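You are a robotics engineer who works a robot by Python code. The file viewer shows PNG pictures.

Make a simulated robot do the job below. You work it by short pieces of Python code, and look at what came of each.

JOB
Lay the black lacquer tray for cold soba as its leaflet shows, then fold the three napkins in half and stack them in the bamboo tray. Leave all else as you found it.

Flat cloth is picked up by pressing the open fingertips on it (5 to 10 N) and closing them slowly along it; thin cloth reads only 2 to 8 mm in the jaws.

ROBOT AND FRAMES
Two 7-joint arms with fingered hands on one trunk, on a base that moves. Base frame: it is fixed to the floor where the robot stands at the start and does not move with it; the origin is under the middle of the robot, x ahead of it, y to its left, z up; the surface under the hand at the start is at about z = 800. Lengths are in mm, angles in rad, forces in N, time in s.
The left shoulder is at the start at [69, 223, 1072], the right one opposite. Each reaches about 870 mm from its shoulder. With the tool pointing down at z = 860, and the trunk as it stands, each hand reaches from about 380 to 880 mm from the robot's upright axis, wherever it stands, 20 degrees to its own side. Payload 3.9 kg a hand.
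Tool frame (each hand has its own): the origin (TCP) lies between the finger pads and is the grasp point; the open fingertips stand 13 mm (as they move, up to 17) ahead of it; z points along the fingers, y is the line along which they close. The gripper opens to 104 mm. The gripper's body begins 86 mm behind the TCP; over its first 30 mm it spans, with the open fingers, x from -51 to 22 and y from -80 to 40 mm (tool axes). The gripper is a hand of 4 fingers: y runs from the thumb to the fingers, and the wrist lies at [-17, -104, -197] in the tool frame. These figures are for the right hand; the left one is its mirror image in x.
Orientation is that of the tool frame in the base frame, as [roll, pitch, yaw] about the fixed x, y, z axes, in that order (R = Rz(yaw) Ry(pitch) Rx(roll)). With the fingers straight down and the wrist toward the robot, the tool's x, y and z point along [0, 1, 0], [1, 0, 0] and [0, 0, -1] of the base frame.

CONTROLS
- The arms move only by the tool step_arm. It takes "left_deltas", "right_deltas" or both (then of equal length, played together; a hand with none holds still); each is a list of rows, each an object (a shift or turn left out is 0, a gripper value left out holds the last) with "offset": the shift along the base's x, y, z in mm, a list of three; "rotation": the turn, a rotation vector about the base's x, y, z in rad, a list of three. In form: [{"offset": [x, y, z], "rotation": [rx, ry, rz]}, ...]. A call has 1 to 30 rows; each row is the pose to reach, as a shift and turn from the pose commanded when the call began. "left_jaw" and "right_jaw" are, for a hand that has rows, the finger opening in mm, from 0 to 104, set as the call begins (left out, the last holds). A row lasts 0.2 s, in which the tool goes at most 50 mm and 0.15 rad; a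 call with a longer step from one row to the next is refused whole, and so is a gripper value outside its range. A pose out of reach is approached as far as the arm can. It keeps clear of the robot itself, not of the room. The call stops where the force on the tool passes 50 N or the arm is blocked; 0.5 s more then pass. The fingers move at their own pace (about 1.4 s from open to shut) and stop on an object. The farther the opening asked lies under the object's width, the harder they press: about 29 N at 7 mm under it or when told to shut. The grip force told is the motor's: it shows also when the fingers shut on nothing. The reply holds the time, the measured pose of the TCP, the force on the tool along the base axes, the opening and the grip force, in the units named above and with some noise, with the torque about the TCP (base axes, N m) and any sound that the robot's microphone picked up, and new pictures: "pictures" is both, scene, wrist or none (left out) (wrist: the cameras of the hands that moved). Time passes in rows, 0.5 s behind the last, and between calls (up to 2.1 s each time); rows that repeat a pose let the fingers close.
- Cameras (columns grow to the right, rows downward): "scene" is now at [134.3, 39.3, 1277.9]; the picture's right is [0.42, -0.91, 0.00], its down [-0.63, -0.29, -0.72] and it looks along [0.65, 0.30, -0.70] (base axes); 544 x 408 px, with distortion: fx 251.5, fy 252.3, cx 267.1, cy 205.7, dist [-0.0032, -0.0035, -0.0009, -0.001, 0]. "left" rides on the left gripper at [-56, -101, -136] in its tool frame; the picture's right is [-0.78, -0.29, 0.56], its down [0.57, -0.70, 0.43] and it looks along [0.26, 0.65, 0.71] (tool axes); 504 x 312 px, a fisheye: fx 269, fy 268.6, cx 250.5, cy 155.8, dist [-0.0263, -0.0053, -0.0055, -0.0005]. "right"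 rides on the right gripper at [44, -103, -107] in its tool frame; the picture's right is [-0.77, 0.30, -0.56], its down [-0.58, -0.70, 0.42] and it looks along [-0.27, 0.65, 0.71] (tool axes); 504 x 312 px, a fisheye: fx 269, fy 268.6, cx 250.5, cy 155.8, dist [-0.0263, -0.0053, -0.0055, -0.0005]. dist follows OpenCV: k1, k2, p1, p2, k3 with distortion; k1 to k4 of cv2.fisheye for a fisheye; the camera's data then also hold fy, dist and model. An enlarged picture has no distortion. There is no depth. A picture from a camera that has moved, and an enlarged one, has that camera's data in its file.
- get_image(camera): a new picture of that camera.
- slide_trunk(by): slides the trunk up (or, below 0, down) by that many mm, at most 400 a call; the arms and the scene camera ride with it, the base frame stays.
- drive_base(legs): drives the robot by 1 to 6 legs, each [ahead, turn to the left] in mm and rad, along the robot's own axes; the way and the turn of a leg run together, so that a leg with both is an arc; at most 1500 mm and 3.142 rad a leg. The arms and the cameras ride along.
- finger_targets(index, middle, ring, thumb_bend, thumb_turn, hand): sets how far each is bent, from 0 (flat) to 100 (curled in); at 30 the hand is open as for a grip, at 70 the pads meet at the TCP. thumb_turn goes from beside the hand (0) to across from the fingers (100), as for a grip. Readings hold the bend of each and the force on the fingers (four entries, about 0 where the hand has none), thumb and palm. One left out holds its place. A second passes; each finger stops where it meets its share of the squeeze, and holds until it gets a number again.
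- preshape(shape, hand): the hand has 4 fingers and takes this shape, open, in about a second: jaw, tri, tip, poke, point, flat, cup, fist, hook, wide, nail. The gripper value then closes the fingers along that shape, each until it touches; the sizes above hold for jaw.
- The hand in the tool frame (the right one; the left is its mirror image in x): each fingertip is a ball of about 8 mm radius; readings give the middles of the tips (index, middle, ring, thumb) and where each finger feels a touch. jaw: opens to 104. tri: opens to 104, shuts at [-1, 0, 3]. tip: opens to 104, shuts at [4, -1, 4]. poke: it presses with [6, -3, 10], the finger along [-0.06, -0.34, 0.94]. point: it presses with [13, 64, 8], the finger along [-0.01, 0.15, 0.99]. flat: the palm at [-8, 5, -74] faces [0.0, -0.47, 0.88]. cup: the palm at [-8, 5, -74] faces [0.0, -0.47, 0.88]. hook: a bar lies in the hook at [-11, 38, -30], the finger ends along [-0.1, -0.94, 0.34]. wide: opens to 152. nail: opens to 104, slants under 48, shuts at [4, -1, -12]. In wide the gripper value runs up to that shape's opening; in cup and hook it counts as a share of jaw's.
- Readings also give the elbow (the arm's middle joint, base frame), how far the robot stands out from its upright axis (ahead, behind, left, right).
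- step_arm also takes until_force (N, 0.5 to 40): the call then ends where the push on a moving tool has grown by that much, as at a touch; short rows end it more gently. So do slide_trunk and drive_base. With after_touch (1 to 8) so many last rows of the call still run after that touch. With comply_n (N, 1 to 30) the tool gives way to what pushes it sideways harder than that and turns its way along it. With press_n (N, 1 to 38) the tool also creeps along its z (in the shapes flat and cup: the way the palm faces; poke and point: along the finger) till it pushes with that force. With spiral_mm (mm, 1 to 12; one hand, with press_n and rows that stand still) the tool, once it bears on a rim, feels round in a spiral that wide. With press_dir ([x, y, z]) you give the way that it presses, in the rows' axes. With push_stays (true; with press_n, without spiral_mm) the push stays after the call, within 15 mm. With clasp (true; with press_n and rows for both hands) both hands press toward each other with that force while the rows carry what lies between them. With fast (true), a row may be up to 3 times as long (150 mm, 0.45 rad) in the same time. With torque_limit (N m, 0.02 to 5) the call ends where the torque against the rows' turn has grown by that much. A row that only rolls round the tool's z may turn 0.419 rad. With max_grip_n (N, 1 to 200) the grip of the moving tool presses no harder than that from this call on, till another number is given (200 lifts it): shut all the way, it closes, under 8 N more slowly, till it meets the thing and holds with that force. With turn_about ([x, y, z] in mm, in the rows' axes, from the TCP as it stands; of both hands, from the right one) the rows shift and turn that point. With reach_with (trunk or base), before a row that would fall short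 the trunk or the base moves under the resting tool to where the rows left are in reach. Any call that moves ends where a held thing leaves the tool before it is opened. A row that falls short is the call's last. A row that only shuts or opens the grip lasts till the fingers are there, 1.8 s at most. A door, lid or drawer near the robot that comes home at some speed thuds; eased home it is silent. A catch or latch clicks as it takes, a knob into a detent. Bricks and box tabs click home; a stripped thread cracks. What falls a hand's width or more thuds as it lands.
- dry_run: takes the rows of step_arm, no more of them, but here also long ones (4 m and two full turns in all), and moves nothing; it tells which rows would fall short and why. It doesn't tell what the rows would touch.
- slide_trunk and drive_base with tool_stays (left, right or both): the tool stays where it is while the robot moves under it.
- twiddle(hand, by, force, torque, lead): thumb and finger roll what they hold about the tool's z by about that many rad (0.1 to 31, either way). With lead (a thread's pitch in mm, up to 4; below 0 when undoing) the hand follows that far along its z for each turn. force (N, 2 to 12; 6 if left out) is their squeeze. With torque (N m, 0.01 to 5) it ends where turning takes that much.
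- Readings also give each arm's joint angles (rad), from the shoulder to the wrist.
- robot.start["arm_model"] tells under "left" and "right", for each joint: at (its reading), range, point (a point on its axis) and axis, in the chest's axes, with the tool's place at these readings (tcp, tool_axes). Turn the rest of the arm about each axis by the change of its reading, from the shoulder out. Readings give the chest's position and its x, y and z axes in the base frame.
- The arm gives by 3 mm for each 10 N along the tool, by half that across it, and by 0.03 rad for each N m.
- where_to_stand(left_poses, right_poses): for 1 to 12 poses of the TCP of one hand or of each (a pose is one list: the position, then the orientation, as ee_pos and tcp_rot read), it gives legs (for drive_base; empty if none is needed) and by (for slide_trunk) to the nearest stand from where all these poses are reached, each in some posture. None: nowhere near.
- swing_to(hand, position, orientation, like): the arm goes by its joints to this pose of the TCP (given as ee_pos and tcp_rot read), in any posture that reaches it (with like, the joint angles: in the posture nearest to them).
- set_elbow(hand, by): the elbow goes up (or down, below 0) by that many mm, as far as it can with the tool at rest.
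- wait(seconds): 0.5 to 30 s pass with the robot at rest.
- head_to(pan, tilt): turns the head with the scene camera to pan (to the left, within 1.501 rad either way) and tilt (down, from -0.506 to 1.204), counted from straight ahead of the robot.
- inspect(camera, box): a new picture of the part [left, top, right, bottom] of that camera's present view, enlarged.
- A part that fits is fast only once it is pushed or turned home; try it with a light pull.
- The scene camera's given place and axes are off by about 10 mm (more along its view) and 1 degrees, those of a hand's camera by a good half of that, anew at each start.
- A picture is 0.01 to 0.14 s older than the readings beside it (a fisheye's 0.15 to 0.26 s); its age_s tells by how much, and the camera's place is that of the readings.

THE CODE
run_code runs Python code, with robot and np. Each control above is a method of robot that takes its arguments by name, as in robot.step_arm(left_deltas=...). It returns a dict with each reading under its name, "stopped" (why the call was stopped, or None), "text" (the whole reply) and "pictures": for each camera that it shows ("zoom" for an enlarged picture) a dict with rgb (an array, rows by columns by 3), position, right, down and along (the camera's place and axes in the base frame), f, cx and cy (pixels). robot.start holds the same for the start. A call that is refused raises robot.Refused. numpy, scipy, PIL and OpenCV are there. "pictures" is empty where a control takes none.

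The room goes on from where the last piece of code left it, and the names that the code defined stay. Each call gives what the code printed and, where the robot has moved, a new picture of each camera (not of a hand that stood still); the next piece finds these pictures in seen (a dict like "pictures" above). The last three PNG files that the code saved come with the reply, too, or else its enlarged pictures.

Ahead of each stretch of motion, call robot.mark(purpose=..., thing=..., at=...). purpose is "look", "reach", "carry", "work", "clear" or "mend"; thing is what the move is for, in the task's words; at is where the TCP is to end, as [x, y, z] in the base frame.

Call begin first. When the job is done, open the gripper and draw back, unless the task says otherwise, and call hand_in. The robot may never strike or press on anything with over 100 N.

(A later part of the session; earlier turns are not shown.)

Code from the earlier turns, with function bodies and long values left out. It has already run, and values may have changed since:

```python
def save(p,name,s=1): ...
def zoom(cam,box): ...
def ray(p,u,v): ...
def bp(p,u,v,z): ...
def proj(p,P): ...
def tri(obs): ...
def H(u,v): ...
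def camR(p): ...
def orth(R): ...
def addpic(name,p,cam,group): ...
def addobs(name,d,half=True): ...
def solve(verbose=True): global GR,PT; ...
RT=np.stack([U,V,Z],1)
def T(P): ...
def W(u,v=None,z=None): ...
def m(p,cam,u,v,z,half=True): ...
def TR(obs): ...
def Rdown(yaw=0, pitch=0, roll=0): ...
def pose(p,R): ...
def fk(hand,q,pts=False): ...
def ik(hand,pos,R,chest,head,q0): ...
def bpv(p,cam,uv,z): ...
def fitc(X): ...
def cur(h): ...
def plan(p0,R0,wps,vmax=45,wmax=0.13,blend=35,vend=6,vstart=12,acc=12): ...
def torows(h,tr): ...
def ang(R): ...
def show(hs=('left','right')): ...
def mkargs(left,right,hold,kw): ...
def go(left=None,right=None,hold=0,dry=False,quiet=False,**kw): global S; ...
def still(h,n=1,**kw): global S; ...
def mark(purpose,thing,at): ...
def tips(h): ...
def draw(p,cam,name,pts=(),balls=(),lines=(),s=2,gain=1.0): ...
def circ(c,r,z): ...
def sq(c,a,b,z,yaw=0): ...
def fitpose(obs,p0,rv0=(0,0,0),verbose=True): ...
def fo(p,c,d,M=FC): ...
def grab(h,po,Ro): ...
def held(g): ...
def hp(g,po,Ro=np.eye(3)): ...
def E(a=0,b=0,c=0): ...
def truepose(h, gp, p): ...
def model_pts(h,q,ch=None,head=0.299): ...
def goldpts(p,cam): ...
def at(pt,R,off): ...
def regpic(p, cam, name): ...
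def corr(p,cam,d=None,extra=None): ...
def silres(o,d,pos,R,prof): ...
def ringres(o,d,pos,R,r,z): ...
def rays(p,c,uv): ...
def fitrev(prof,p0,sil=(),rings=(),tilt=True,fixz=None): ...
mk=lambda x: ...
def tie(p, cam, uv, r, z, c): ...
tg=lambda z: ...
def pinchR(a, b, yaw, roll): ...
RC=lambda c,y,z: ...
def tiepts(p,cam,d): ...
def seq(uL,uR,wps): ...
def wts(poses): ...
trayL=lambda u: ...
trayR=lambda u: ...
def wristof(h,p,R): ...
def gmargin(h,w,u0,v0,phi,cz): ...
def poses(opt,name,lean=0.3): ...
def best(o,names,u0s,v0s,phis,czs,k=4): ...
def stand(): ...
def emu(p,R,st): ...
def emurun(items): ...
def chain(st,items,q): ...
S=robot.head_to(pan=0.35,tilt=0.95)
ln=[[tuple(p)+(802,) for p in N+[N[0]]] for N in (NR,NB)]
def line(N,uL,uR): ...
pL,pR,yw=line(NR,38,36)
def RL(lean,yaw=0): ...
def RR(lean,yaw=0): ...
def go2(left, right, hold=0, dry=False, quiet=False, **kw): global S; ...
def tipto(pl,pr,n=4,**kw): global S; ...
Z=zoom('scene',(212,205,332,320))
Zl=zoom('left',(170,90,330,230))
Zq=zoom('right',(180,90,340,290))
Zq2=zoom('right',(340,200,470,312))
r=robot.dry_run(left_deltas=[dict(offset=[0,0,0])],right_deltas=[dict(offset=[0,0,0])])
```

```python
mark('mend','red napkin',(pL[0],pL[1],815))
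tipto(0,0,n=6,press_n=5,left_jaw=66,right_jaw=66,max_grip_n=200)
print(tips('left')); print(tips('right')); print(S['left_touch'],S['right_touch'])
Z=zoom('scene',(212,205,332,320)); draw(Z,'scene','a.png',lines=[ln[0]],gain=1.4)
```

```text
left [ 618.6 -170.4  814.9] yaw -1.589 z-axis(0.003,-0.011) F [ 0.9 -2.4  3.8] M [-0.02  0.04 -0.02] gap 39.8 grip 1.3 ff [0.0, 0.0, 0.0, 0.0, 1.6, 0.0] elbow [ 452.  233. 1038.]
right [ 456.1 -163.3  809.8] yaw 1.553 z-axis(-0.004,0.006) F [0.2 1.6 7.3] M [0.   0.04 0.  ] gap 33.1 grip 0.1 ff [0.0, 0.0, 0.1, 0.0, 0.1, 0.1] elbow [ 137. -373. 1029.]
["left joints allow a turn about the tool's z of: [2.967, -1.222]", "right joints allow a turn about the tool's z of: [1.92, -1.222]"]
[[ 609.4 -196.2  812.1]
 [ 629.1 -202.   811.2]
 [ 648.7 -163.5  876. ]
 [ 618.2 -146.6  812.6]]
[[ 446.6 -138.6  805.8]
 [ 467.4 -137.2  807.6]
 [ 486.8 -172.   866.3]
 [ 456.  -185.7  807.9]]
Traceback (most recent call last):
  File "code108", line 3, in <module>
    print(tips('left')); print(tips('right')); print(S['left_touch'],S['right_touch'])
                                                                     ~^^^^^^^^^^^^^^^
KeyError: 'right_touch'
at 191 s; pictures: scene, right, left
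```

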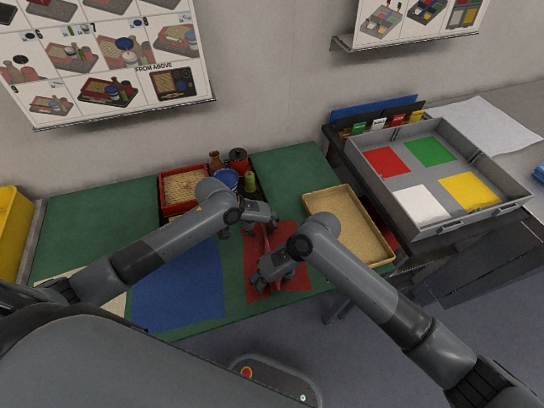

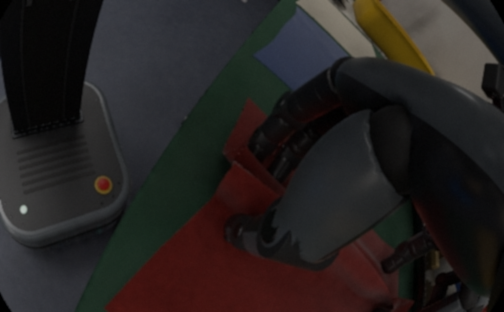

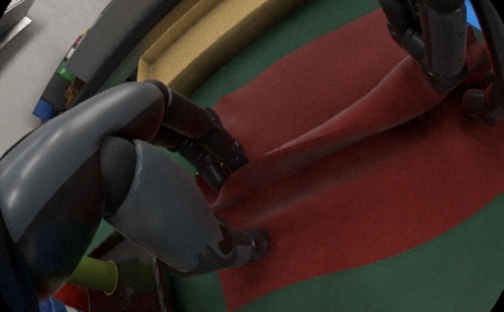

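```python
def nowtips():
    r=robot.dry_run(left_deltas=[dict(offset=[0,0,0])],right_deltas=[dict(offset=[0,0,0])])
    for l in r['text'].split('\n'):
        if 'fingertips' in l: print(l[:5],(np.array(eval(l.split(': ')[1]))@RT).round().tolist())
nowtips()
Z=zoom('scene',(212,205,332,320)); draw(Z,'scene','a.png',lines=[ln[0]],gain=1.4)
Zl=zoom('left',(130,0,504,312)); draw(Zl,'left','b.png',gain=1.9)
Zq=zoom('right',(90,70,440,312)); draw(Zq,'right','c.png',gain=1.9)
print(S['text'][-900:])
```

```text
left  [[609.0, -193.0, 808.0], [629.0, -200.0, 808.0], [649.0, -163.0, 868.0], [618.0, -143.0, 810.0]]
right [[445.0, -123.0, 803.0], [468.0, -123.0, 803.0], [486.0, -172.0, 862.0], [455.0, -210.0, 804.0]]
.004, -2.861]
right_wrist_force: [-0.3, 1.6, 7.3]
right_mean force: [-0.26, 0.11, 4.7]
right_torque: [-0.01, 0.04, 0.0]
right_finger_gap: 33.1
right_grasp_force: 0.1
right_shape: tri
right_bend: [57.0, 56.0, 97.0, 59.0, 100.0]
right_finger forces: [0.0, 0.0, 0.1, 0.0, 0.1, 0.1]
right_fingertips: [[9.9, 24.5, 4.2], [-10.9, 26.3, 2.3], [-30.7, -7.8, -56.7], [-0.3, -22.4, 1.8]]
right_joint angles: [0.452, 0.339, -0.998, 1.752, 1.134, -1.36, -1.093]
right_elbow: [240.0, -316.0, 1028.9]
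left joints allow a turn about the tool's z of: [2.967, -1.222]
right joints allow a turn about the tool's z of: [1.92, -1.222]
trunk travel left (down, up): [-726.0, 214.0]
robot x, y, heading: [131.5, 24.8, -0.347]
stands out: [540.0, 240.0, 470.0, 350.0]
chest position: [129.9, 26.2, 1273.2]
chest axes: [[0.9388, -0.3444, 0.0007], [0.3444, 0.9388, 0.0003], [-0.0007, 0.0, 1.0]]
head pan, tilt: [0.349, 0.949]
at 192 s; pictures: scene, a.png, b.png, c.png
```

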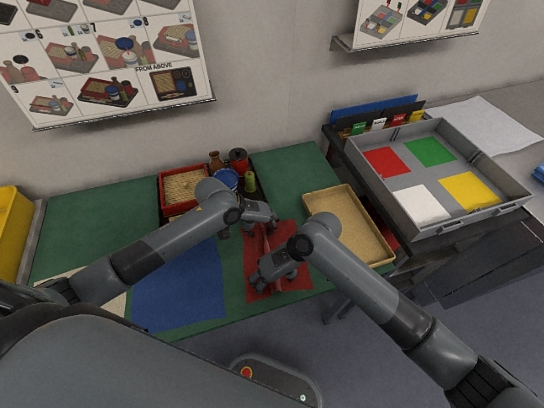

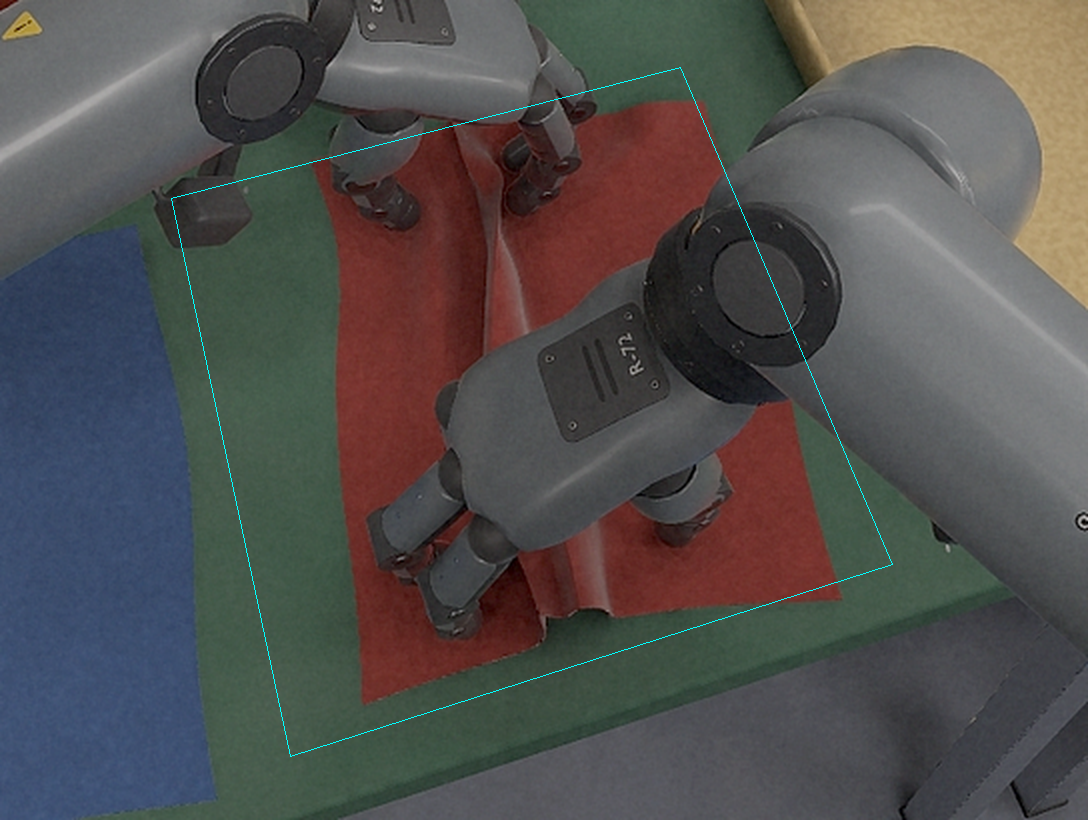

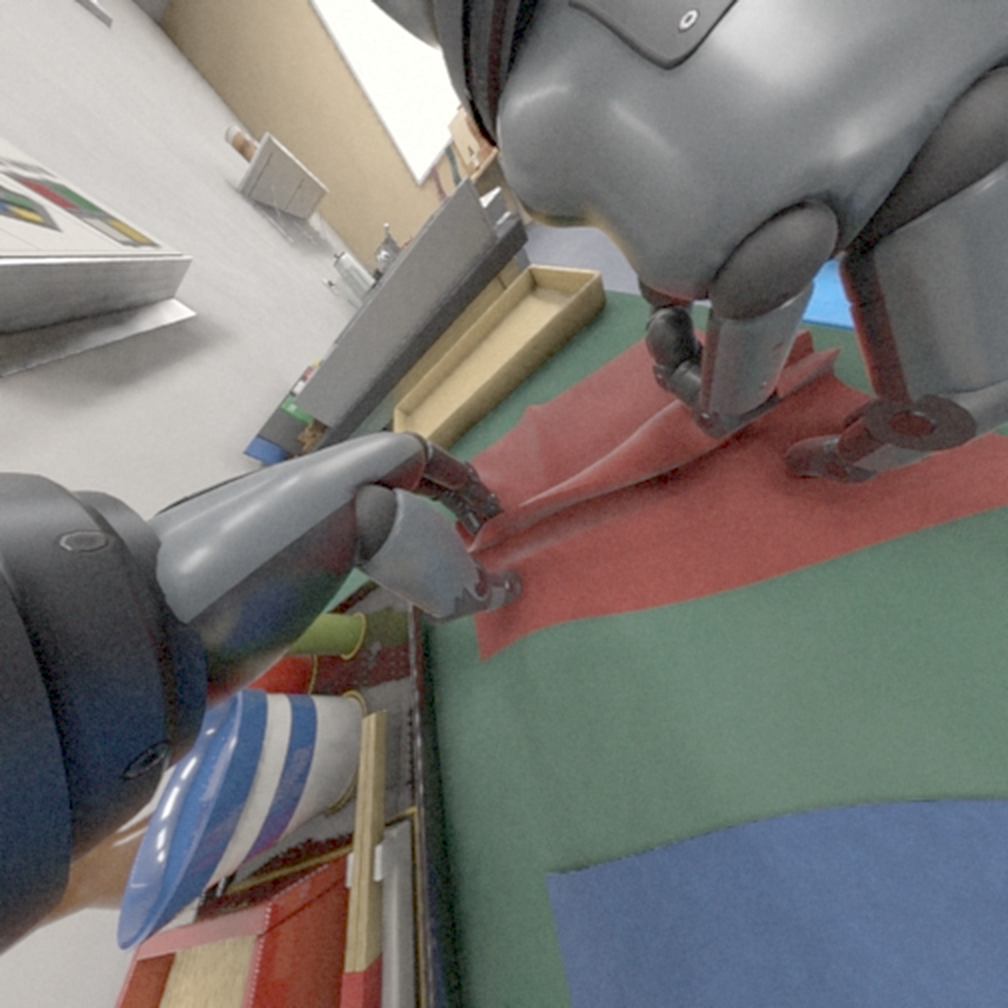

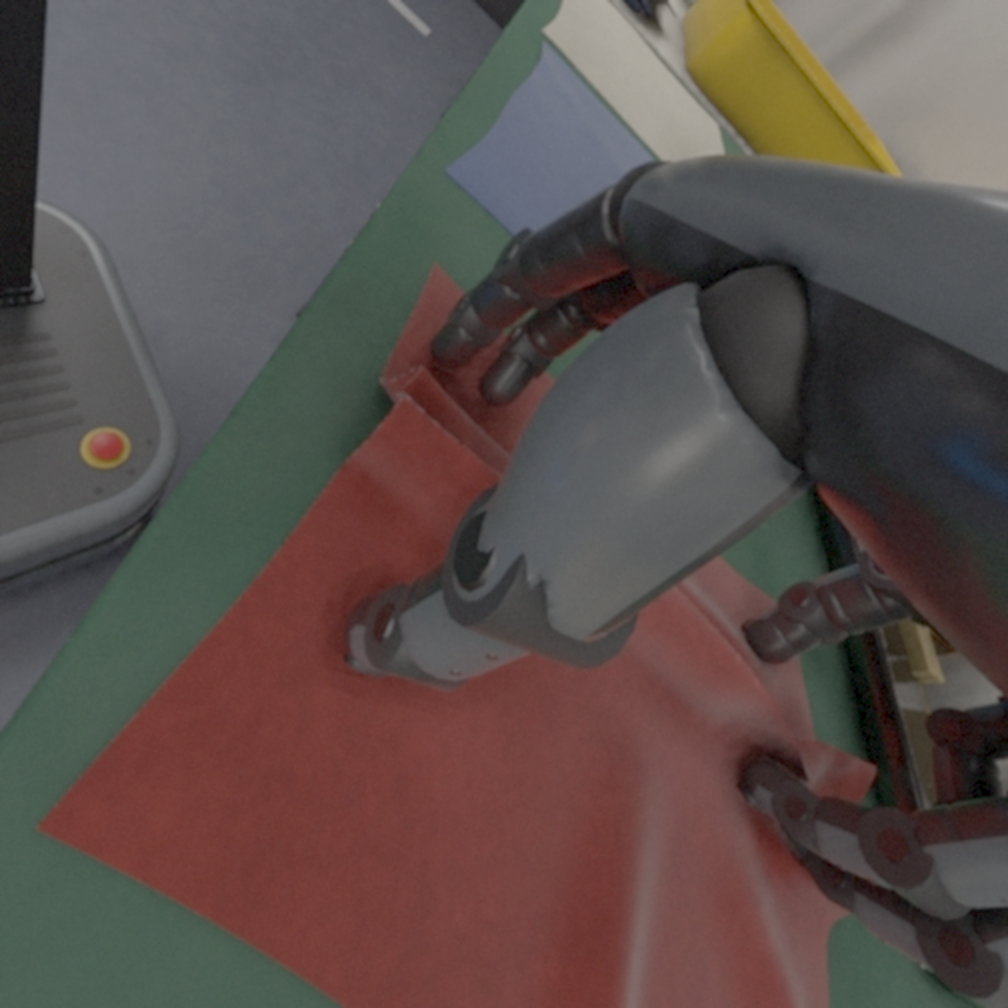

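```python
a,b=cur('left')[0],cur('right')[0]
go2([((a[0],a[1],850),None),((a[0]-5,a[1]+45,868),None)],[((b[0],b[1],850),None),((b[0],b[1]-10,868),None)])
Z=zoom('scene',(212,205,332,320)); draw(Z,'scene','a.png',lines=[ln[0]],gain=1.4)
draw(seen['left'],'left','b.png',gain=1.7) if False else None
```

```text
left [ 613.6 -123.6  865.7] yaw -1.591 z-axis(0.002,-0.006) F [ 0.3 -0.6 -0.5] M [ 0.05  0.05 -0.04] gap 63.0 grip 0.1 ff [0.0, 0.0, 0.0, 0.0, 0.1, 0.0] elbow [ 446.  279. 1062.]
right [ 455.7 -175.   865. ] yaw 1.552 z-axis(-0.005,0.004) F [-0.1 -0.2 -0.1] M [0.03 0.   0.  ] gap 65.3 grip 0.1 ff [0.1, 0.1, 0.0, 0.0, 0.1, 0.0] elbow [ 137. -389. 1038.]
["left joints allow a turn about the tool's z of: [3.316, -1.745]", "right joints allow a turn about the tool's z of: [2.269, -2.793]"]
at 193 s; pictures: scene, right, left, a.png
```

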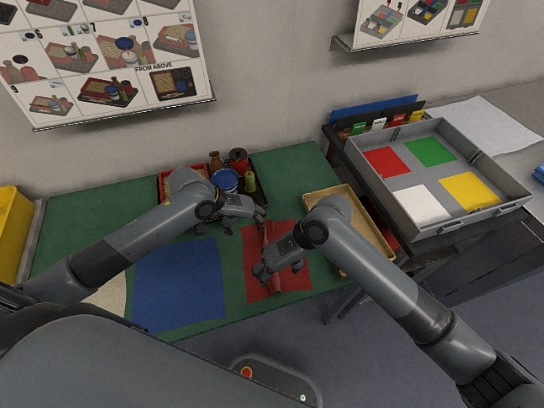

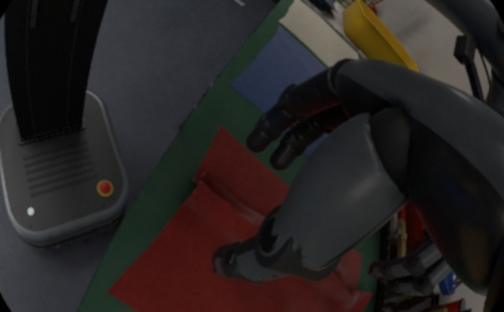

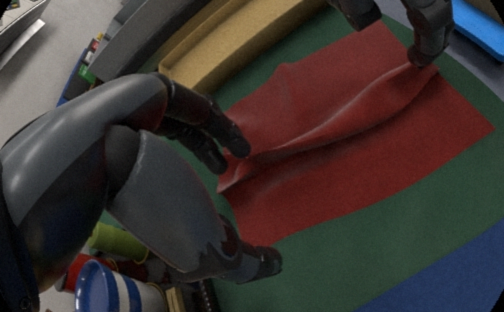

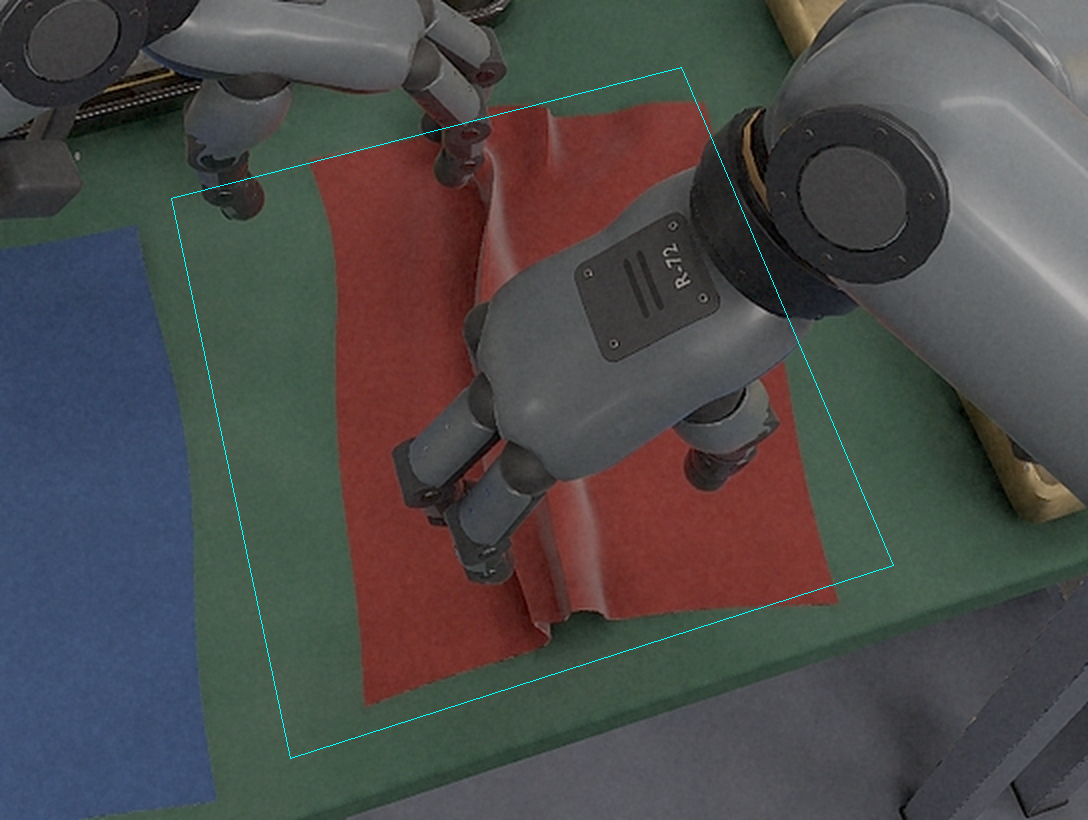

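```python
print([m(Z,'scene',u,v,802)[:2].tolist() for u,v in [(313,168),(336,260),(337,380),(365,703),(703,102),(783,365),(800,450),(838,603),(476,290),(520,600)]])
FL=Rdown(-np.pi/2,-0.2); FR=Rdown(np.pi/2,-0.2)
tl=at((545,-118,818),FL,(0,40,3.5)); tr_=at((545,-248,816),FR,(0,31,3.5)); print(tl,tr_)
Lw=[(tl+[10,-5,40],FL),(tl,FL)]; Rw=[(tr_+[-15,10,45],FR),(tr_,FR)]
go2(Lw,Rw,dry=True)
go2(Lw,Rw,right_jaw=46)
tipto(0,0,n=5,press_n=3)
print(tips('left')); print(tips('right'))
```

```text
[[655.2, -114.4], [608.6, -112.8], [556.0, -99.8], [431.5, -78.3], [635.5, -288.3], [507.6, -273.2], [472.3, -265.6], [412.8, -255.6], [577.4, -164.8], [449.8, -143.0]]
[545.    -79.493 829.377] [ 545.    -277.687  825.589]
7 rows ['every row is in reach']
left [545.5 -79.7 828.8] yaw -1.573 z-axis(0.001,0.203) F [ 0.1 -0.8 -0.4] M [ 0.09  0.   -0.01] gap 63.0 grip 0.1 ff [0.1, 0.0, 0.0, 0.0, 0.0, 0.1] elbow [ 418.  302. 1066.]
right [ 545.5 -277.   825.9] yaw 1.569 z-axis(0.002,-0.201) F [ 0.1 -0.2  0.1] M [0.02 0.01 0.  ] gap 45.3 grip 0.0 ff [0.0, 0.0, 0.1, 0.1, 0.1, 0.0] elbow [ 215. -389. 1079.]
["left joints allow a turn about the tool's z of: [3.665, -2.094]", "right joints allow a turn about the tool's z of: [2.269, -2.094]"]
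left [545.3 -78.8 822.9] yaw -1.573 z-axis(0.001,0.201) F [ 0.3 -1.1 -0.1] M [ 0.1   0.04 -0.02] gap 63.0 grip 0.1 ff [0.0, 0.0, 0.0, 0.0, 0.0, 0.0] elbow [ 417.  303. 1065.]
right [ 545.1 -278.8  819. ] yaw 1.569 z-axis(0.002,-0.201) F [ 0.1 -0.1  0.1] M [0.03 0.   0.  ] gap 45.3 grip 0.0 ff [0.0, 0.0, 0.0, 0.1, 0.0, 0.0] elbow [ 215. -388. 1077.]
["left joints allow a turn about the tool's z of: [3.665, -2.094]", "right joints allow a turn about the tool's z of: [2.269, -1.396]"]
[[ 535.6 -117.1  810.6]
 [ 556.2 -118.5  811.1]
 [ 574.8  -83.   877.2]
 [ 545.5  -37.   829.4]]
[[ 535.4 -249.5  808.5]
 [ 555.8 -249.6  807.8]
 [ 575.  -275.2  873.4]
 [ 545.1 -309.8  822.2]]
at 197 s; pictures: scene, right, left
```

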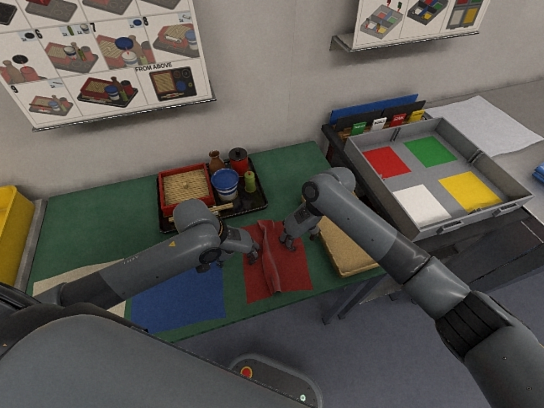

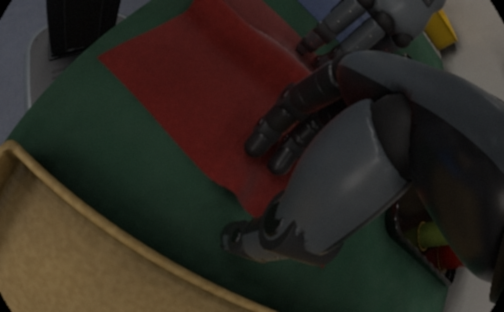

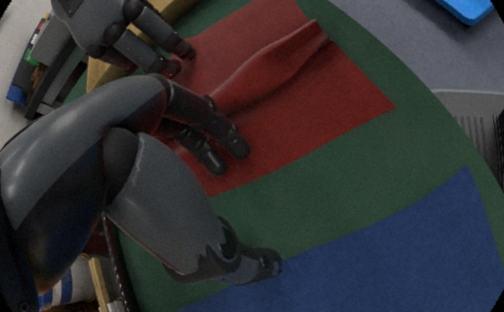

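```python
def slide2(dl,dr,pre=0,n=8,post=0,**kw):
    global S
    s=[0]*pre+[0.5-0.5*np.cos(np.pi*(i+1)/n) for i in range(n)]+[1]*post
    a={h+'_deltas':[dict(offset=[float(x) for x in W(np.array(d,float)*k)]) for k in s] for h,d in (('left',dl),('right',dr)) if d is not None}
    S=robot.step_arm(**a,**kw); show([k[:-7] for k in a])
slide2((0,40,0),(0,-15,0),pre=4,n=8,press_n=3)
print(tips('left')); print(tips('right'))
Z=zoom('scene',(212,205,332,320)); draw(Z,'scene','a.png',lines=[ln[0]],gain=1.4)
```

```text
left [545.1 -37.8 822.5] yaw -1.572 z-axis(0.002,0.199) F [ 0.4 -0.8 -0.1] M [ 0.04  0.05 -0.03] gap 66.7 grip 0.0 ff [0.1, 0.0, 0.1, 0.0, 0.0, 0.0] elbow [ 403.  333. 1090.]
right [ 545.2 -293.5  817.2] yaw 1.570 z-axis(0.002,-0.198) F [-0.9  1.2  2.4] M [0.13 0.03 0.  ] gap 45.8 grip 0.0 ff [0.0, 0.0, 0.0, 0.0, 0.0, 0.1] elbow [ 214. -392. 1080.]
["left joints allow a turn about the tool's z of: [4.189, -1.92]", "right joints allow a turn about the tool's z of: [2.269, -1.396]"]
[[534.2 -77.7 810.3]
 [555.7 -76.8 810.7]
 [574.6 -42.  876.8]
 [545.    4.3 827.5]]
[[ 535.5 -264.2  806.8]
 [ 555.9 -264.2  806.1]
 [ 575.  -290.   871.6]
 [ 545.4 -325.   821.8]]
at 199 s; pictures: scene, right, left, a.png
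```

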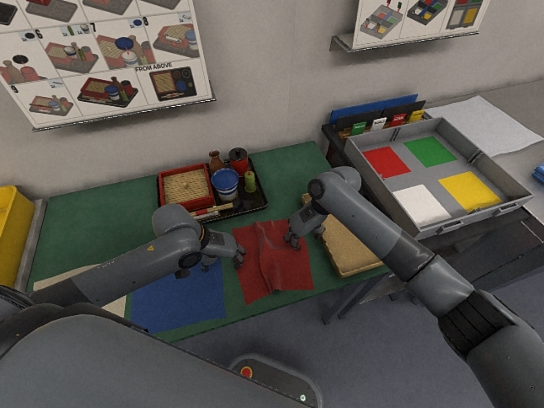

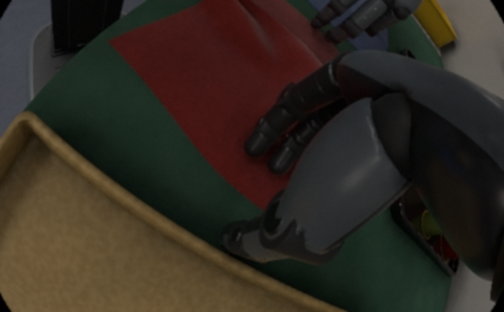

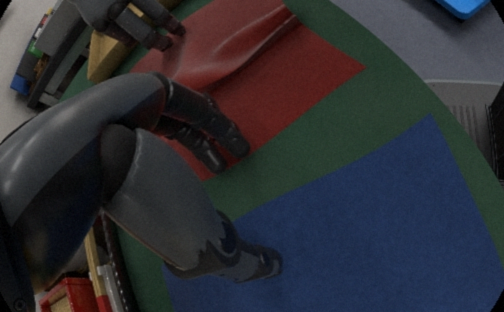

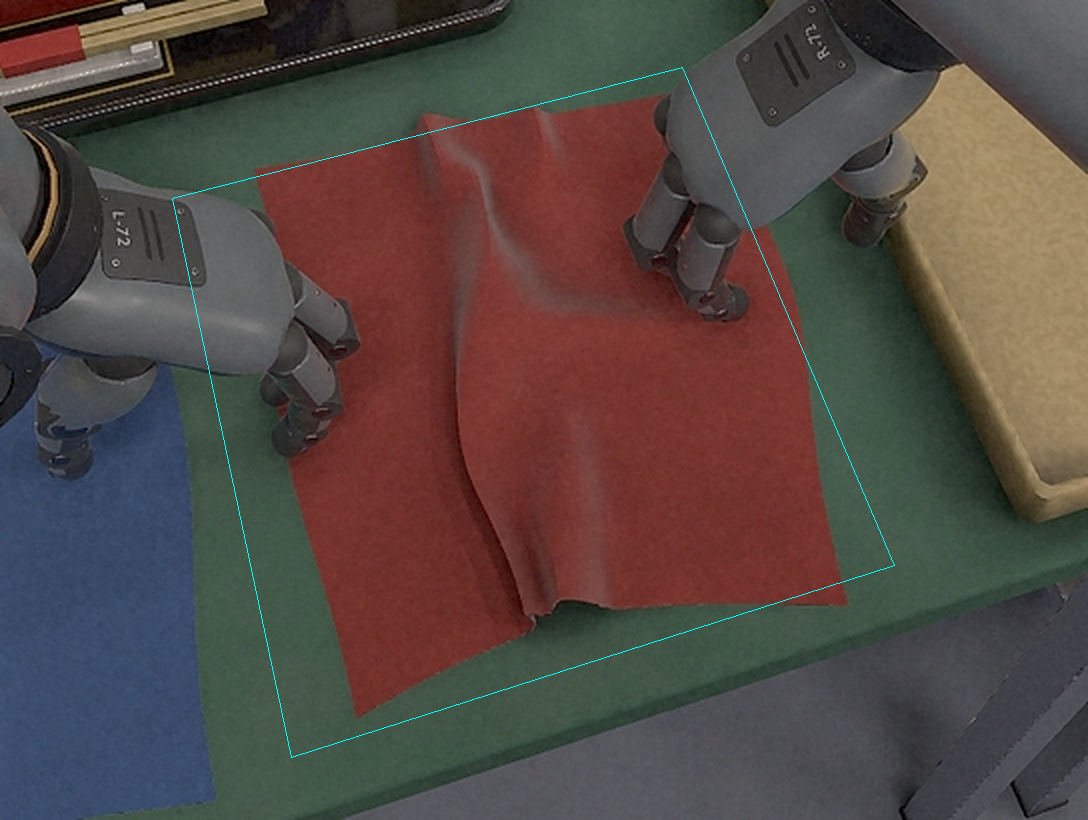

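```python
print([m(Z,'scene',u,v,802)[:2].tolist() for u,v in [(257,172),(290,460),(325,580),(358,717),(847,604),(822,490),(808,360),(462,450),(515,590),(420,125)]])
a,b=cur('left')[0],cur('right')[0]
tl=at((472,-108,814),FL,(0,41,3.5)); tr_=at((472,-228,811),FR,(0,31,3.5)); print(tl,tr_)
Lw=[(a+[-10,-3,22],FL),(tl+[10,3,20],FL),(tl,FL)]; Rw=[(b+[-10,3,22],FR),(tr_+[10,-3,20],FR),(tr_,FR)]
go2(Lw,Rw,dry=True)
```

```text
[[660.6, -90.5], [528.9, -73.6], [479.1, -75.1], [427.5, -74.3], [411.4, -258.4], [454.7, -267.1], [506.5, -283.5], [512.5, -138.9], [453.8, -142.0], [662.2, -164.6]]
[472.    -68.513 825.576] [ 472.    -257.687  820.589]
6 rows ['every row is in reach']
at 199 s; pictures: scene
```

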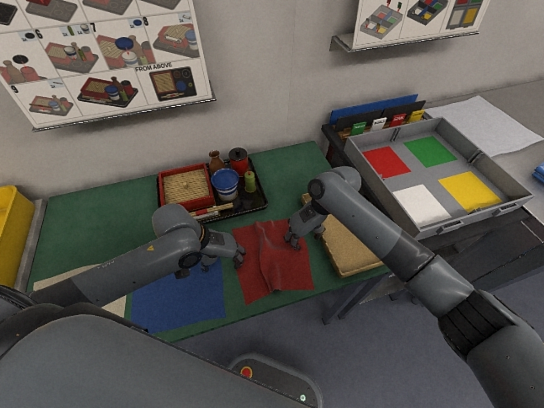

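```python
go2(Lw,Rw,blend=15,quiet=True)
tipto(0,0,n=4,press_n=6)
print(tips('left')[:2].tolist(),tips('right')[:2].tolist())
slide2((0,26,0),(0,-24,0),pre=0,n=7,press_n=6)
print(tips('left')[:2].tolist(),tips('right')[:2].tolist(),S['left_mean force'] if 'left_mean force' in S else '')
Z=zoom('scene',(212,205,332,320)); draw(Z,'scene','a.png',lines=[ln[0]],gain=1.4)
```

```text
left [471.9 -69.  822.2] yaw -1.569 z-axis(-0.002,0.189) F [ 3.  -0.9  7.5] M [-0.21  0.15  0.04] gap 68.5 grip 0.1 ff [0.0, 0.0, 0.1, 0.0, 0.0, 0.1] elbow [ 376.  325. 1071.]
right [ 471.3 -258.4  816.3] yaw 1.573 z-axis(0.002,-0.194) F [-2.1 -0.2  7.9] M [0.27 0.1  0.07] gap 45.1 grip 0.1 ff [0.3, 0.1, 0.0, 0.0, 0.0, 0.1] elbow [ 148. -406. 1054.]
["left joints allow a turn about the tool's z of: [4.538, -1.571]", "right joints allow a turn about the tool's z of: [2.269, -2.618]"]
[[462.2, -107.3, 809.0], [483.4, -107.5, 810.6]] [[461.9, -229.9, 806.1], [482.0, -229.9, 806.7]]
left [471.6 -44.5 822.3] yaw -1.573 z-axis(-0.005,0.190) F [ 0.3 -2.4  3.3] M [-0.18  0.11  0.  ] gap 69.0 grip 0.0 ff [0.0, 0.1, 0.1, 0.0, 0.0, 0.0] elbow [ 369.  345. 1090.]
right [ 471.8 -282.9  817.1] yaw 1.571 z-axis(0.002,-0.195) F [-0.1  1.2  2.1] M [ 0.12  0.02 -0.01] gap 45.3 grip 0.1 ff [0.0, 0.0, 0.0, 0.1, 0.0, 0.0] elbow [ 144. -415. 1059.]
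["left joints allow a turn about the tool's z of: [4.538, -1.571]", "right joints allow a turn about the tool's z of: [2.443, -2.618]"]
[[460.5, -85.9, 810.3], [482.2, -83.2, 810.1]] [[463.6, -255.2, 807.8], [482.9, -253.6, 807.2]]
at 204 s; pictures: scene, right, left, a.png
```

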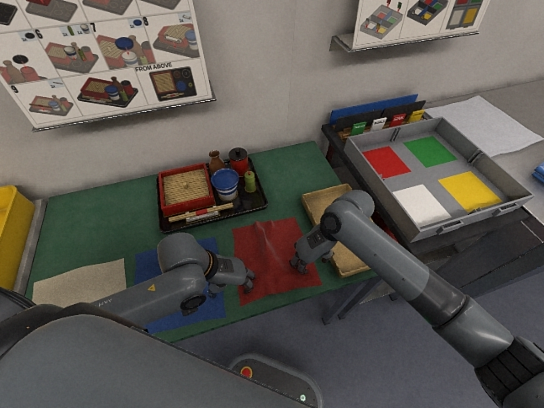

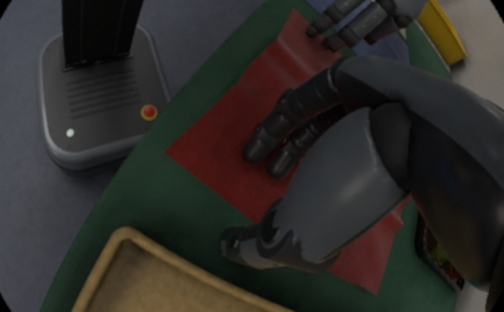

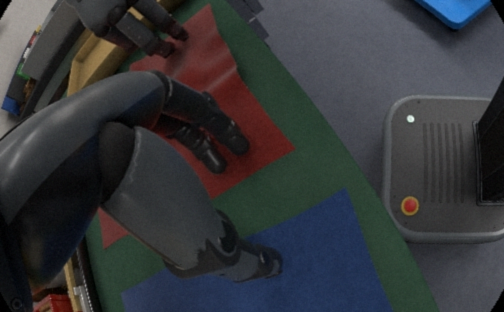

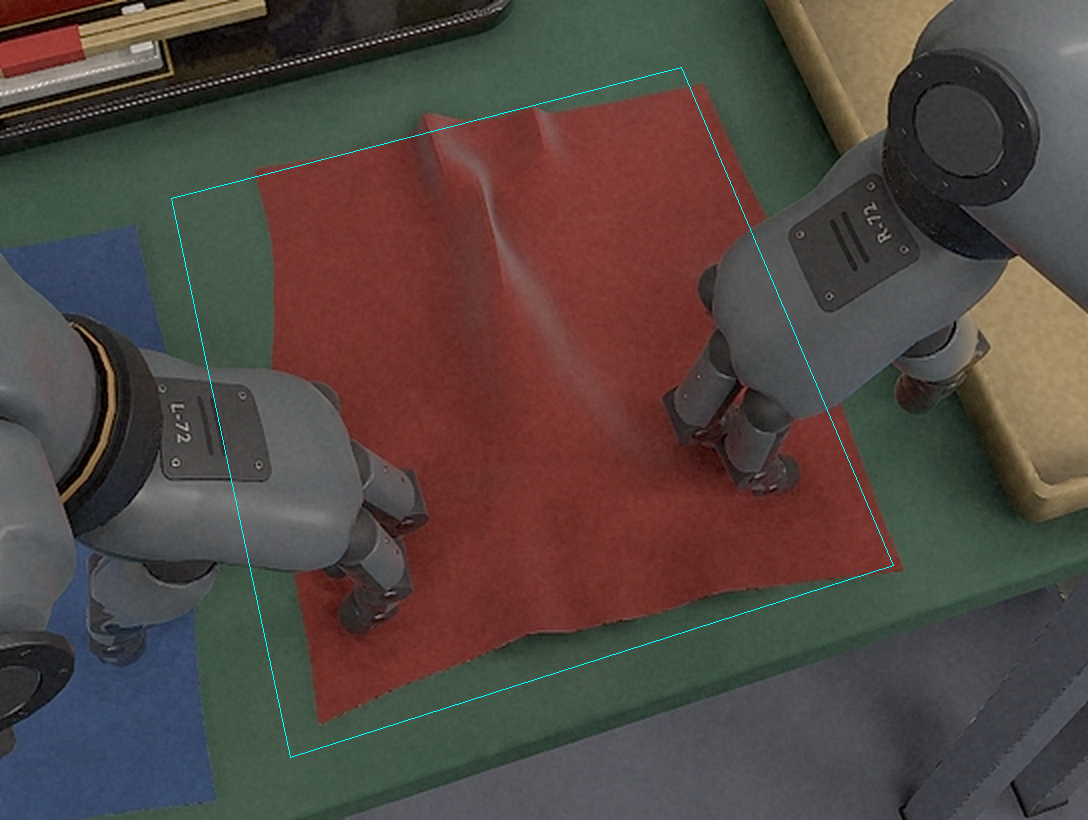

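```python
a,b=cur('left')[0],cur('right')[0]
tl=at((618,-128,813),FL,(0,41,3.5)); tr_=at((612,-255,810),FR,(0,31,3.5)); print(tl,tr_)
Lw=[(a+[10,-3,22],FL),(tl+[-10,3,22],FL),(tl,FL)]; Rw=[(b+[10,0,22],FR),(tr_+[-10,0,22],FR),(tr_,FR)]
go2(Lw,Rw,blend=15,quiet=True)
slide2((0,40,0),(0,-3,0),pre=4,n=8,press_n=7)
print(tips('left')[:2].tolist(),tips('right')[:2].tolist())
Z=zoom('scene',(212,205,332,320)); draw(Z,'scene','a.png',lines=[ln[0]],gain=1.4)
```

```text
[618.    -88.513 824.576] [ 612.    -284.687  819.589]
left [617.9 -47.1 822.5] yaw -1.564 z-axis(0.003,0.198) F [ 0.2 -2.1  3.1] M [-0.09  0.02 -0.04] gap 66.7 grip 0.2 ff [0.0, 0.1, 0.0, 0.2, 0.1, 0.1] elbow [ 449.  310. 1091.]
right [ 611.7 -286.2  817.6] yaw 1.570 z-axis(-0.002,-0.196) F [0.6 3.1 6.7] M [ 0.27  0.04 -0.04] gap 46.7 grip 0.0 ff [0.1, 0.0, 0.0, 0.1, 0.0, 0.0] elbow [ 289. -342. 1121.]
["left joints allow a turn about the tool's z of: [3.316, -2.618]", "right joints allow a turn about the tool's z of: [2.094, -0.175]"]
[[608.5, -84.7, 810.8], [628.9, -86.0, 811.8]] [[601.5, -255.8, 806.9], [622.8, -256.9, 807.6]]
at 210 s; pictures: scene, right, left, a.png
```

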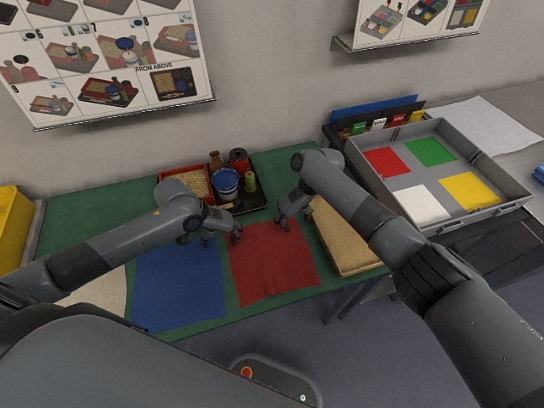

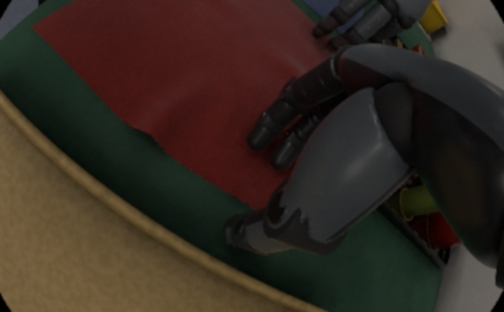

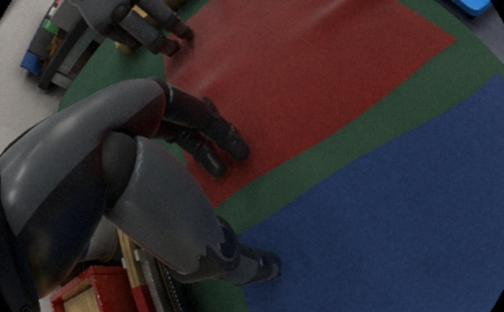

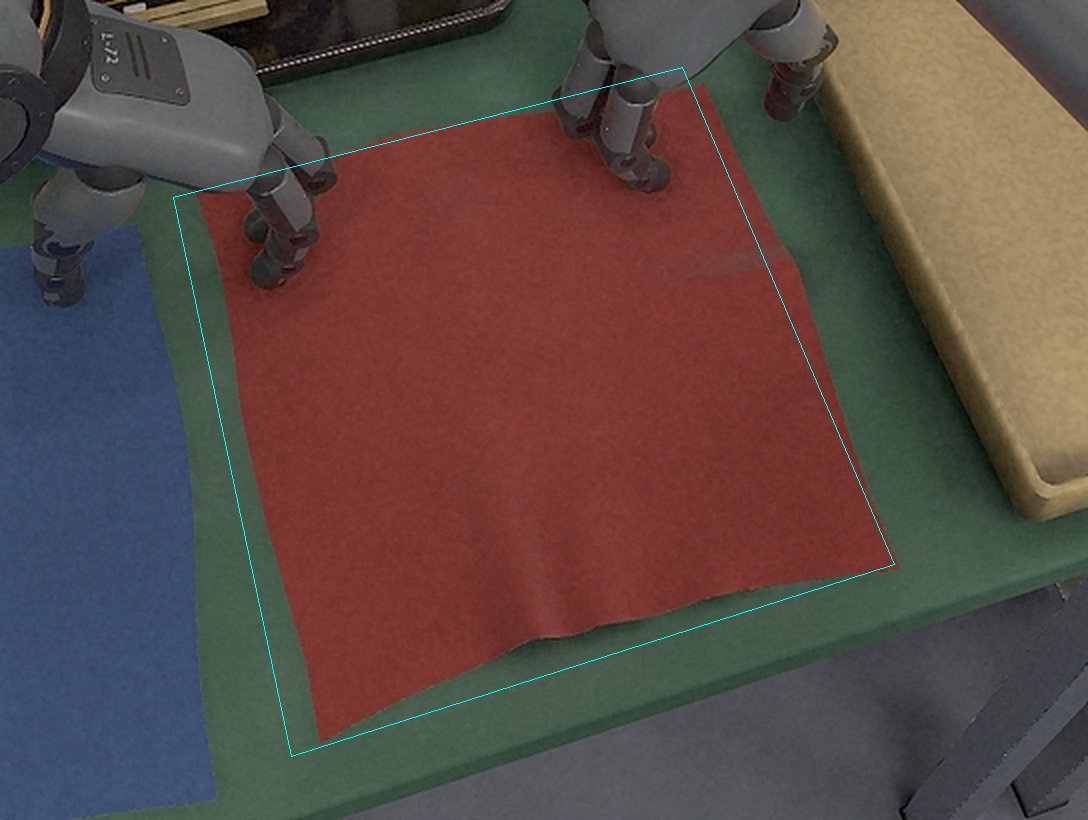

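```python
NR=[m(Z,'scene',u,v,802)[:2] for u,v in [(199,196),(707,86),(897,570),(321,742)]]; print(np.array(NR).tolist())
pL,pR,yw=line(NR,38,42); print(pL,pR,yw)
GL=Rdown(-np.pi/2+yw,0.0); GR=Rdown(np.pi/2+yw,0.003)
a,b=cur('left')[0],cur('right')[0]
Lw=[(a+[0,-8,25],None),((pL[0],pL[1]+8,845),GL),((pL[0],pL[1],818),GL)]
Rw=[(b+[-15,0,25],None),((pR[0]+25,pR[1]-60,850),GR),((pR[0],pR[1]-5,840),GR),((pR[0],pR[1],814),GR)]
go2(Lw,Rw,dry=True,blend=20)
mark('reach','red napkin',(pL[0],pL[1],815))
go2(Lw,Rw,blend=20,left_jaw=60,right_jaw=60,quiet=True)
tipto(0,0,n=4,press_n=6)
print(tips('left')); print(tips('right'))
```

```text
[[656.3, -63.7], [642.9, -292.8], [417.2, -281.4], [422.9, -59.3]]
[ 611.622 -176.943] [ 462.025 -171.795] -0.03440158260084698
9 rows ['every row is in reach']
left [ 612.  -176.4  815.2] yaw -1.609 z-axis(0.002,-0.002) F [ 0.9 -0.5  5.4] M [-0.21  0.   -0.01] gap 59.8 grip 0.0 ff [0.0, 0.0, 0.1, 0.0, 0.0, 0.0] elbow [ 468.  235. 1047.]
right [ 461.8 -174.   810.2] yaw 1.542 z-axis(0.004,0.000) F [ 0.3 -0.7  6.2] M [ 0.23 -0.04 -0.01] gap 59.1 grip 0.1 ff [0.0, 0.0, 0.1, 0.1, 0.0, 0.0] elbow [ 138. -376. 1031.]
["left joints allow a turn about the tool's z of: [2.793, -1.222]", "right joints allow a turn about the tool's z of: [1.92, -1.222]"]
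[[ 600.1 -212.9  811.3]
 [ 621.4 -215.1  812.2]
 [ 641.7 -170.6  869.2]
 [ 613.3 -138.4  812.6]]
[[ 452.4 -137.1  806.4]
 [ 474.2 -136.7  806.3]
 [ 491.3 -182.2  864.3]
 [ 460.1 -212.7  807. ]]
at 213 s; pictures: scene, right, left
```

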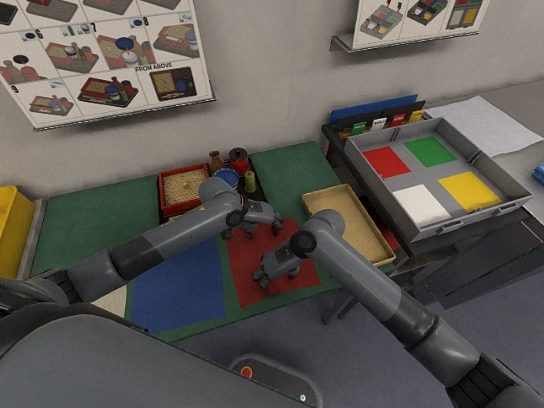

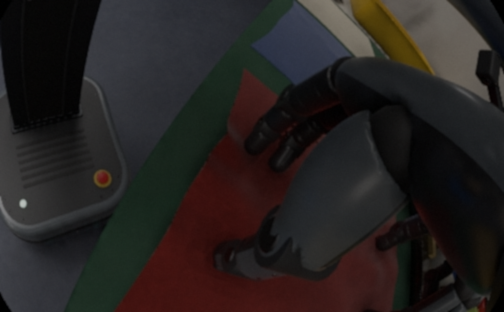

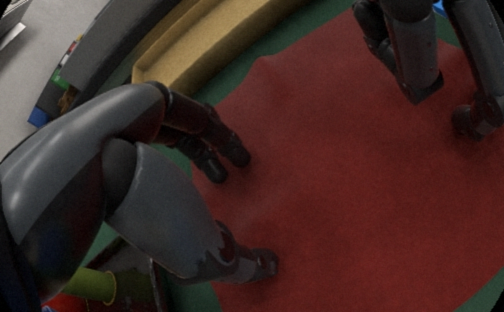

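```python
tipto(0.011,0.009,n=3,press_n=6)
```

```text
left [ 612.1 -176.4  814.9] yaw -1.609 z-axis(0.002,-0.006) F [-0.2 -1.2  6.9] M [0.18 0.01 0.  ] gap 60.7 grip 0.1 ff [0.0, 0.0, 0.1, 0.0, 0.1, 0.0] elbow [ 467.  236. 1047.]
right [ 461.5 -174.1  810.3] yaw 1.540 z-axis(0.004,0.005) F [ 0.8 -0.7  6.7] M [-0.12 -0.03 -0.04] gap 59.6 grip 0.1 ff [0.1, 0.0, 0.0, 0.0, 0.0, 0.0] elbow [ 137. -376. 1031.]
["left joints allow a turn about the tool's z of: [2.793, -1.222]", "right joints allow a turn about the tool's z of: [1.92, -1.222]"]
at 214 s; pictures: scene
```

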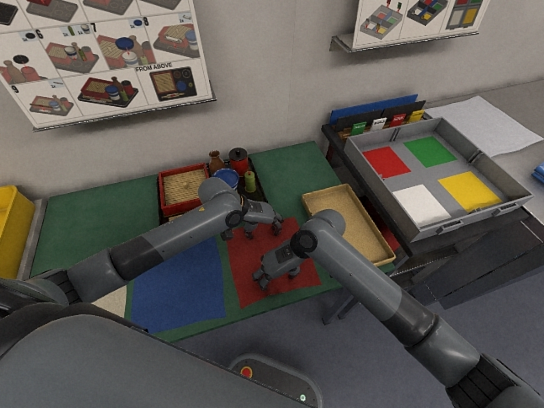

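```python
mark('work','red napkin',(pL[0],pL[1],815))
tipto(-0.003,-0.003,n=8,press_n=6,left_jaw=0,right_jaw=0)
print(tips('left')); print(tips('right'))
Z=zoom('scene',(212,205,332,320)); ln[0]=[tuple(p)+(802,) for p in NR+[NR[0]]]; draw(Z,'scene','a.png',lines=[ln[0]],gain=1.4)
```

```text
left [ 611.8 -175.4  815.2] yaw -1.607 z-axis(-0.000,-0.001) F [-0.2  0.7  6.9] M [ 0.18  0.01 -0.04] gap 30.4 grip 0.1 ff [0.0, 0.0, 0.0, 0.1, 1.4, 0.0] elbow [ 468.  236. 1048.]
right [ 461.4 -174.9  808.4] yaw 1.538 z-axis(0.002,-0.001) F [ 0.1 -0.6  0.8] M [0.01 0.01 0.02] gap 24.6 grip 29.2 ff [0.0, 0.0, 0.0, 0.0, 0.0, 0.1] elbow [ 137. -376. 1030.]
["left joints allow a turn about the tool's z of: [2.793, -1.222]", "right joints allow a turn about the tool's z of: [1.92, -1.222]"]
[[ 600.9 -203.8  811.3]
 [ 621.7 -187.5  811.3]
 [ 641.6 -169.6  869.2]
 [ 612.7 -144.7  811.3]]
[[ 454.7 -160.9  806.8]
 [ 472.9 -167.3  808.3]
 [ 491.2 -182.6  866. ]
 [ 460.  -184.4  810.1]]
at 217 s; pictures: scene, right, left, a.png
```

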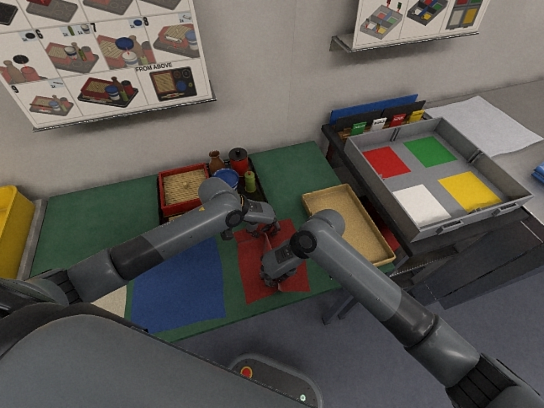

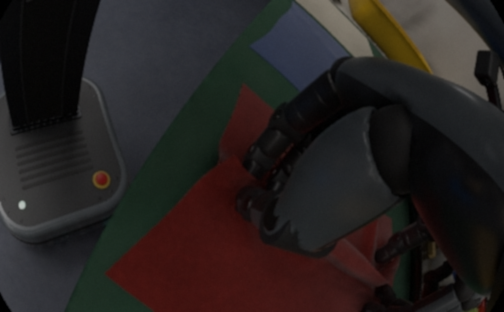

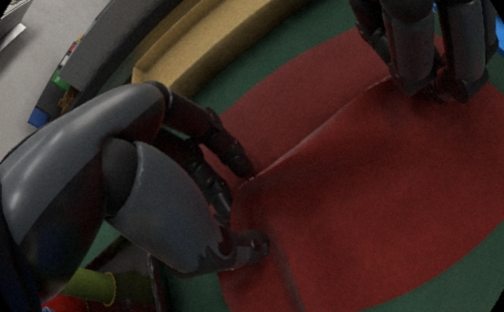

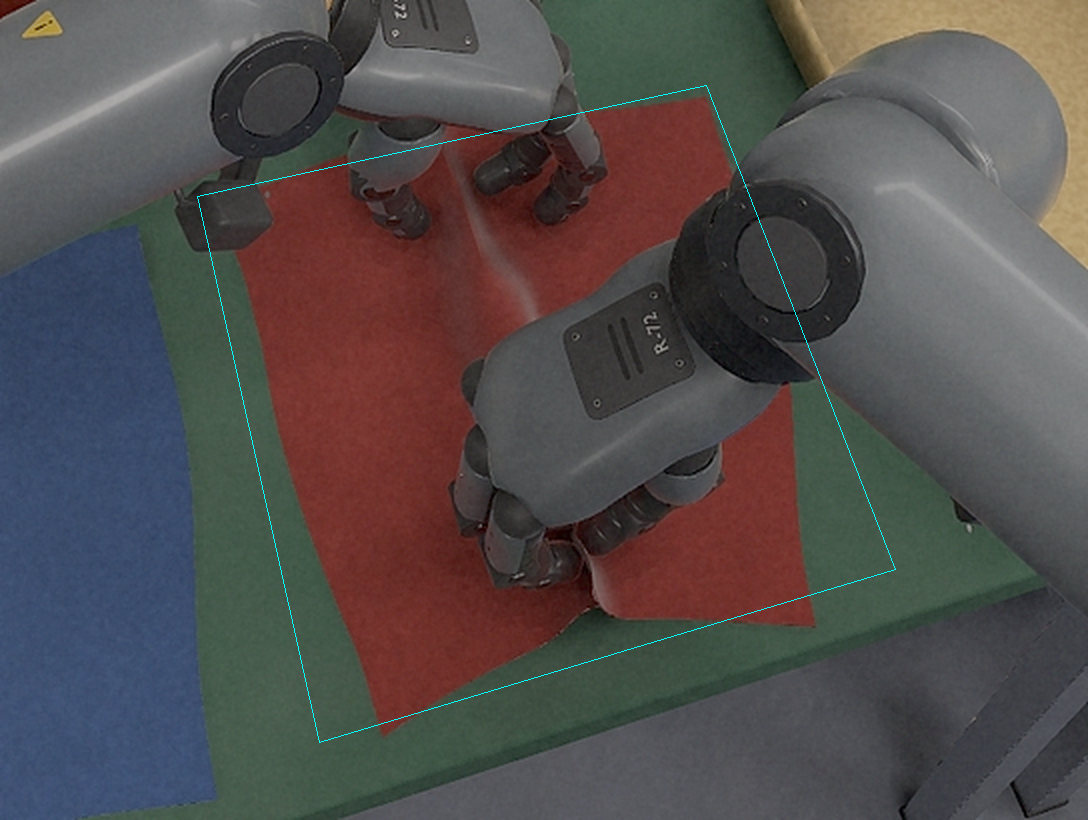

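```python
nowtips(); print(S['left_bend'],S['right_bend'],S.get('left_touch'),S['left_mean force'],S['right_mean force'])
Z=zoom('scene',(212,205,332,320)); draw(Z,'scene','a.png',lines=[ln[0]],gain=1.4)
Zl=zoom('left',(170,90,330,290)); draw(Zl,'left','b.png',gain=1.9)
Zq=zoom('right',(330,190,470,312)); draw(Zq,'right','c.png',gain=1.9)
```

```text
left  [[603.0, -189.0, 808.0], [623.0, -171.0, 810.0], [642.0, -171.0, 874.0], [608.0, -173.0, 813.0]]
right [[455.0, -168.0, 804.0], [473.0, -177.0, 805.0], [491.0, -181.0, 872.0], [460.0, -182.0, 808.0]]
[53.0, 67.0, 95.0, 56.0, 100.0] [68.0, 71.0, 97.0, 62.0, 100.0] [None, None, None, [-3.4, -33.7, 13.4]] [-0.09, -1.0, 6.79] [-0.49, 0.66, 5.37]
at 218 s; pictures: scene, right, left, a.png, b.png, c.png
```

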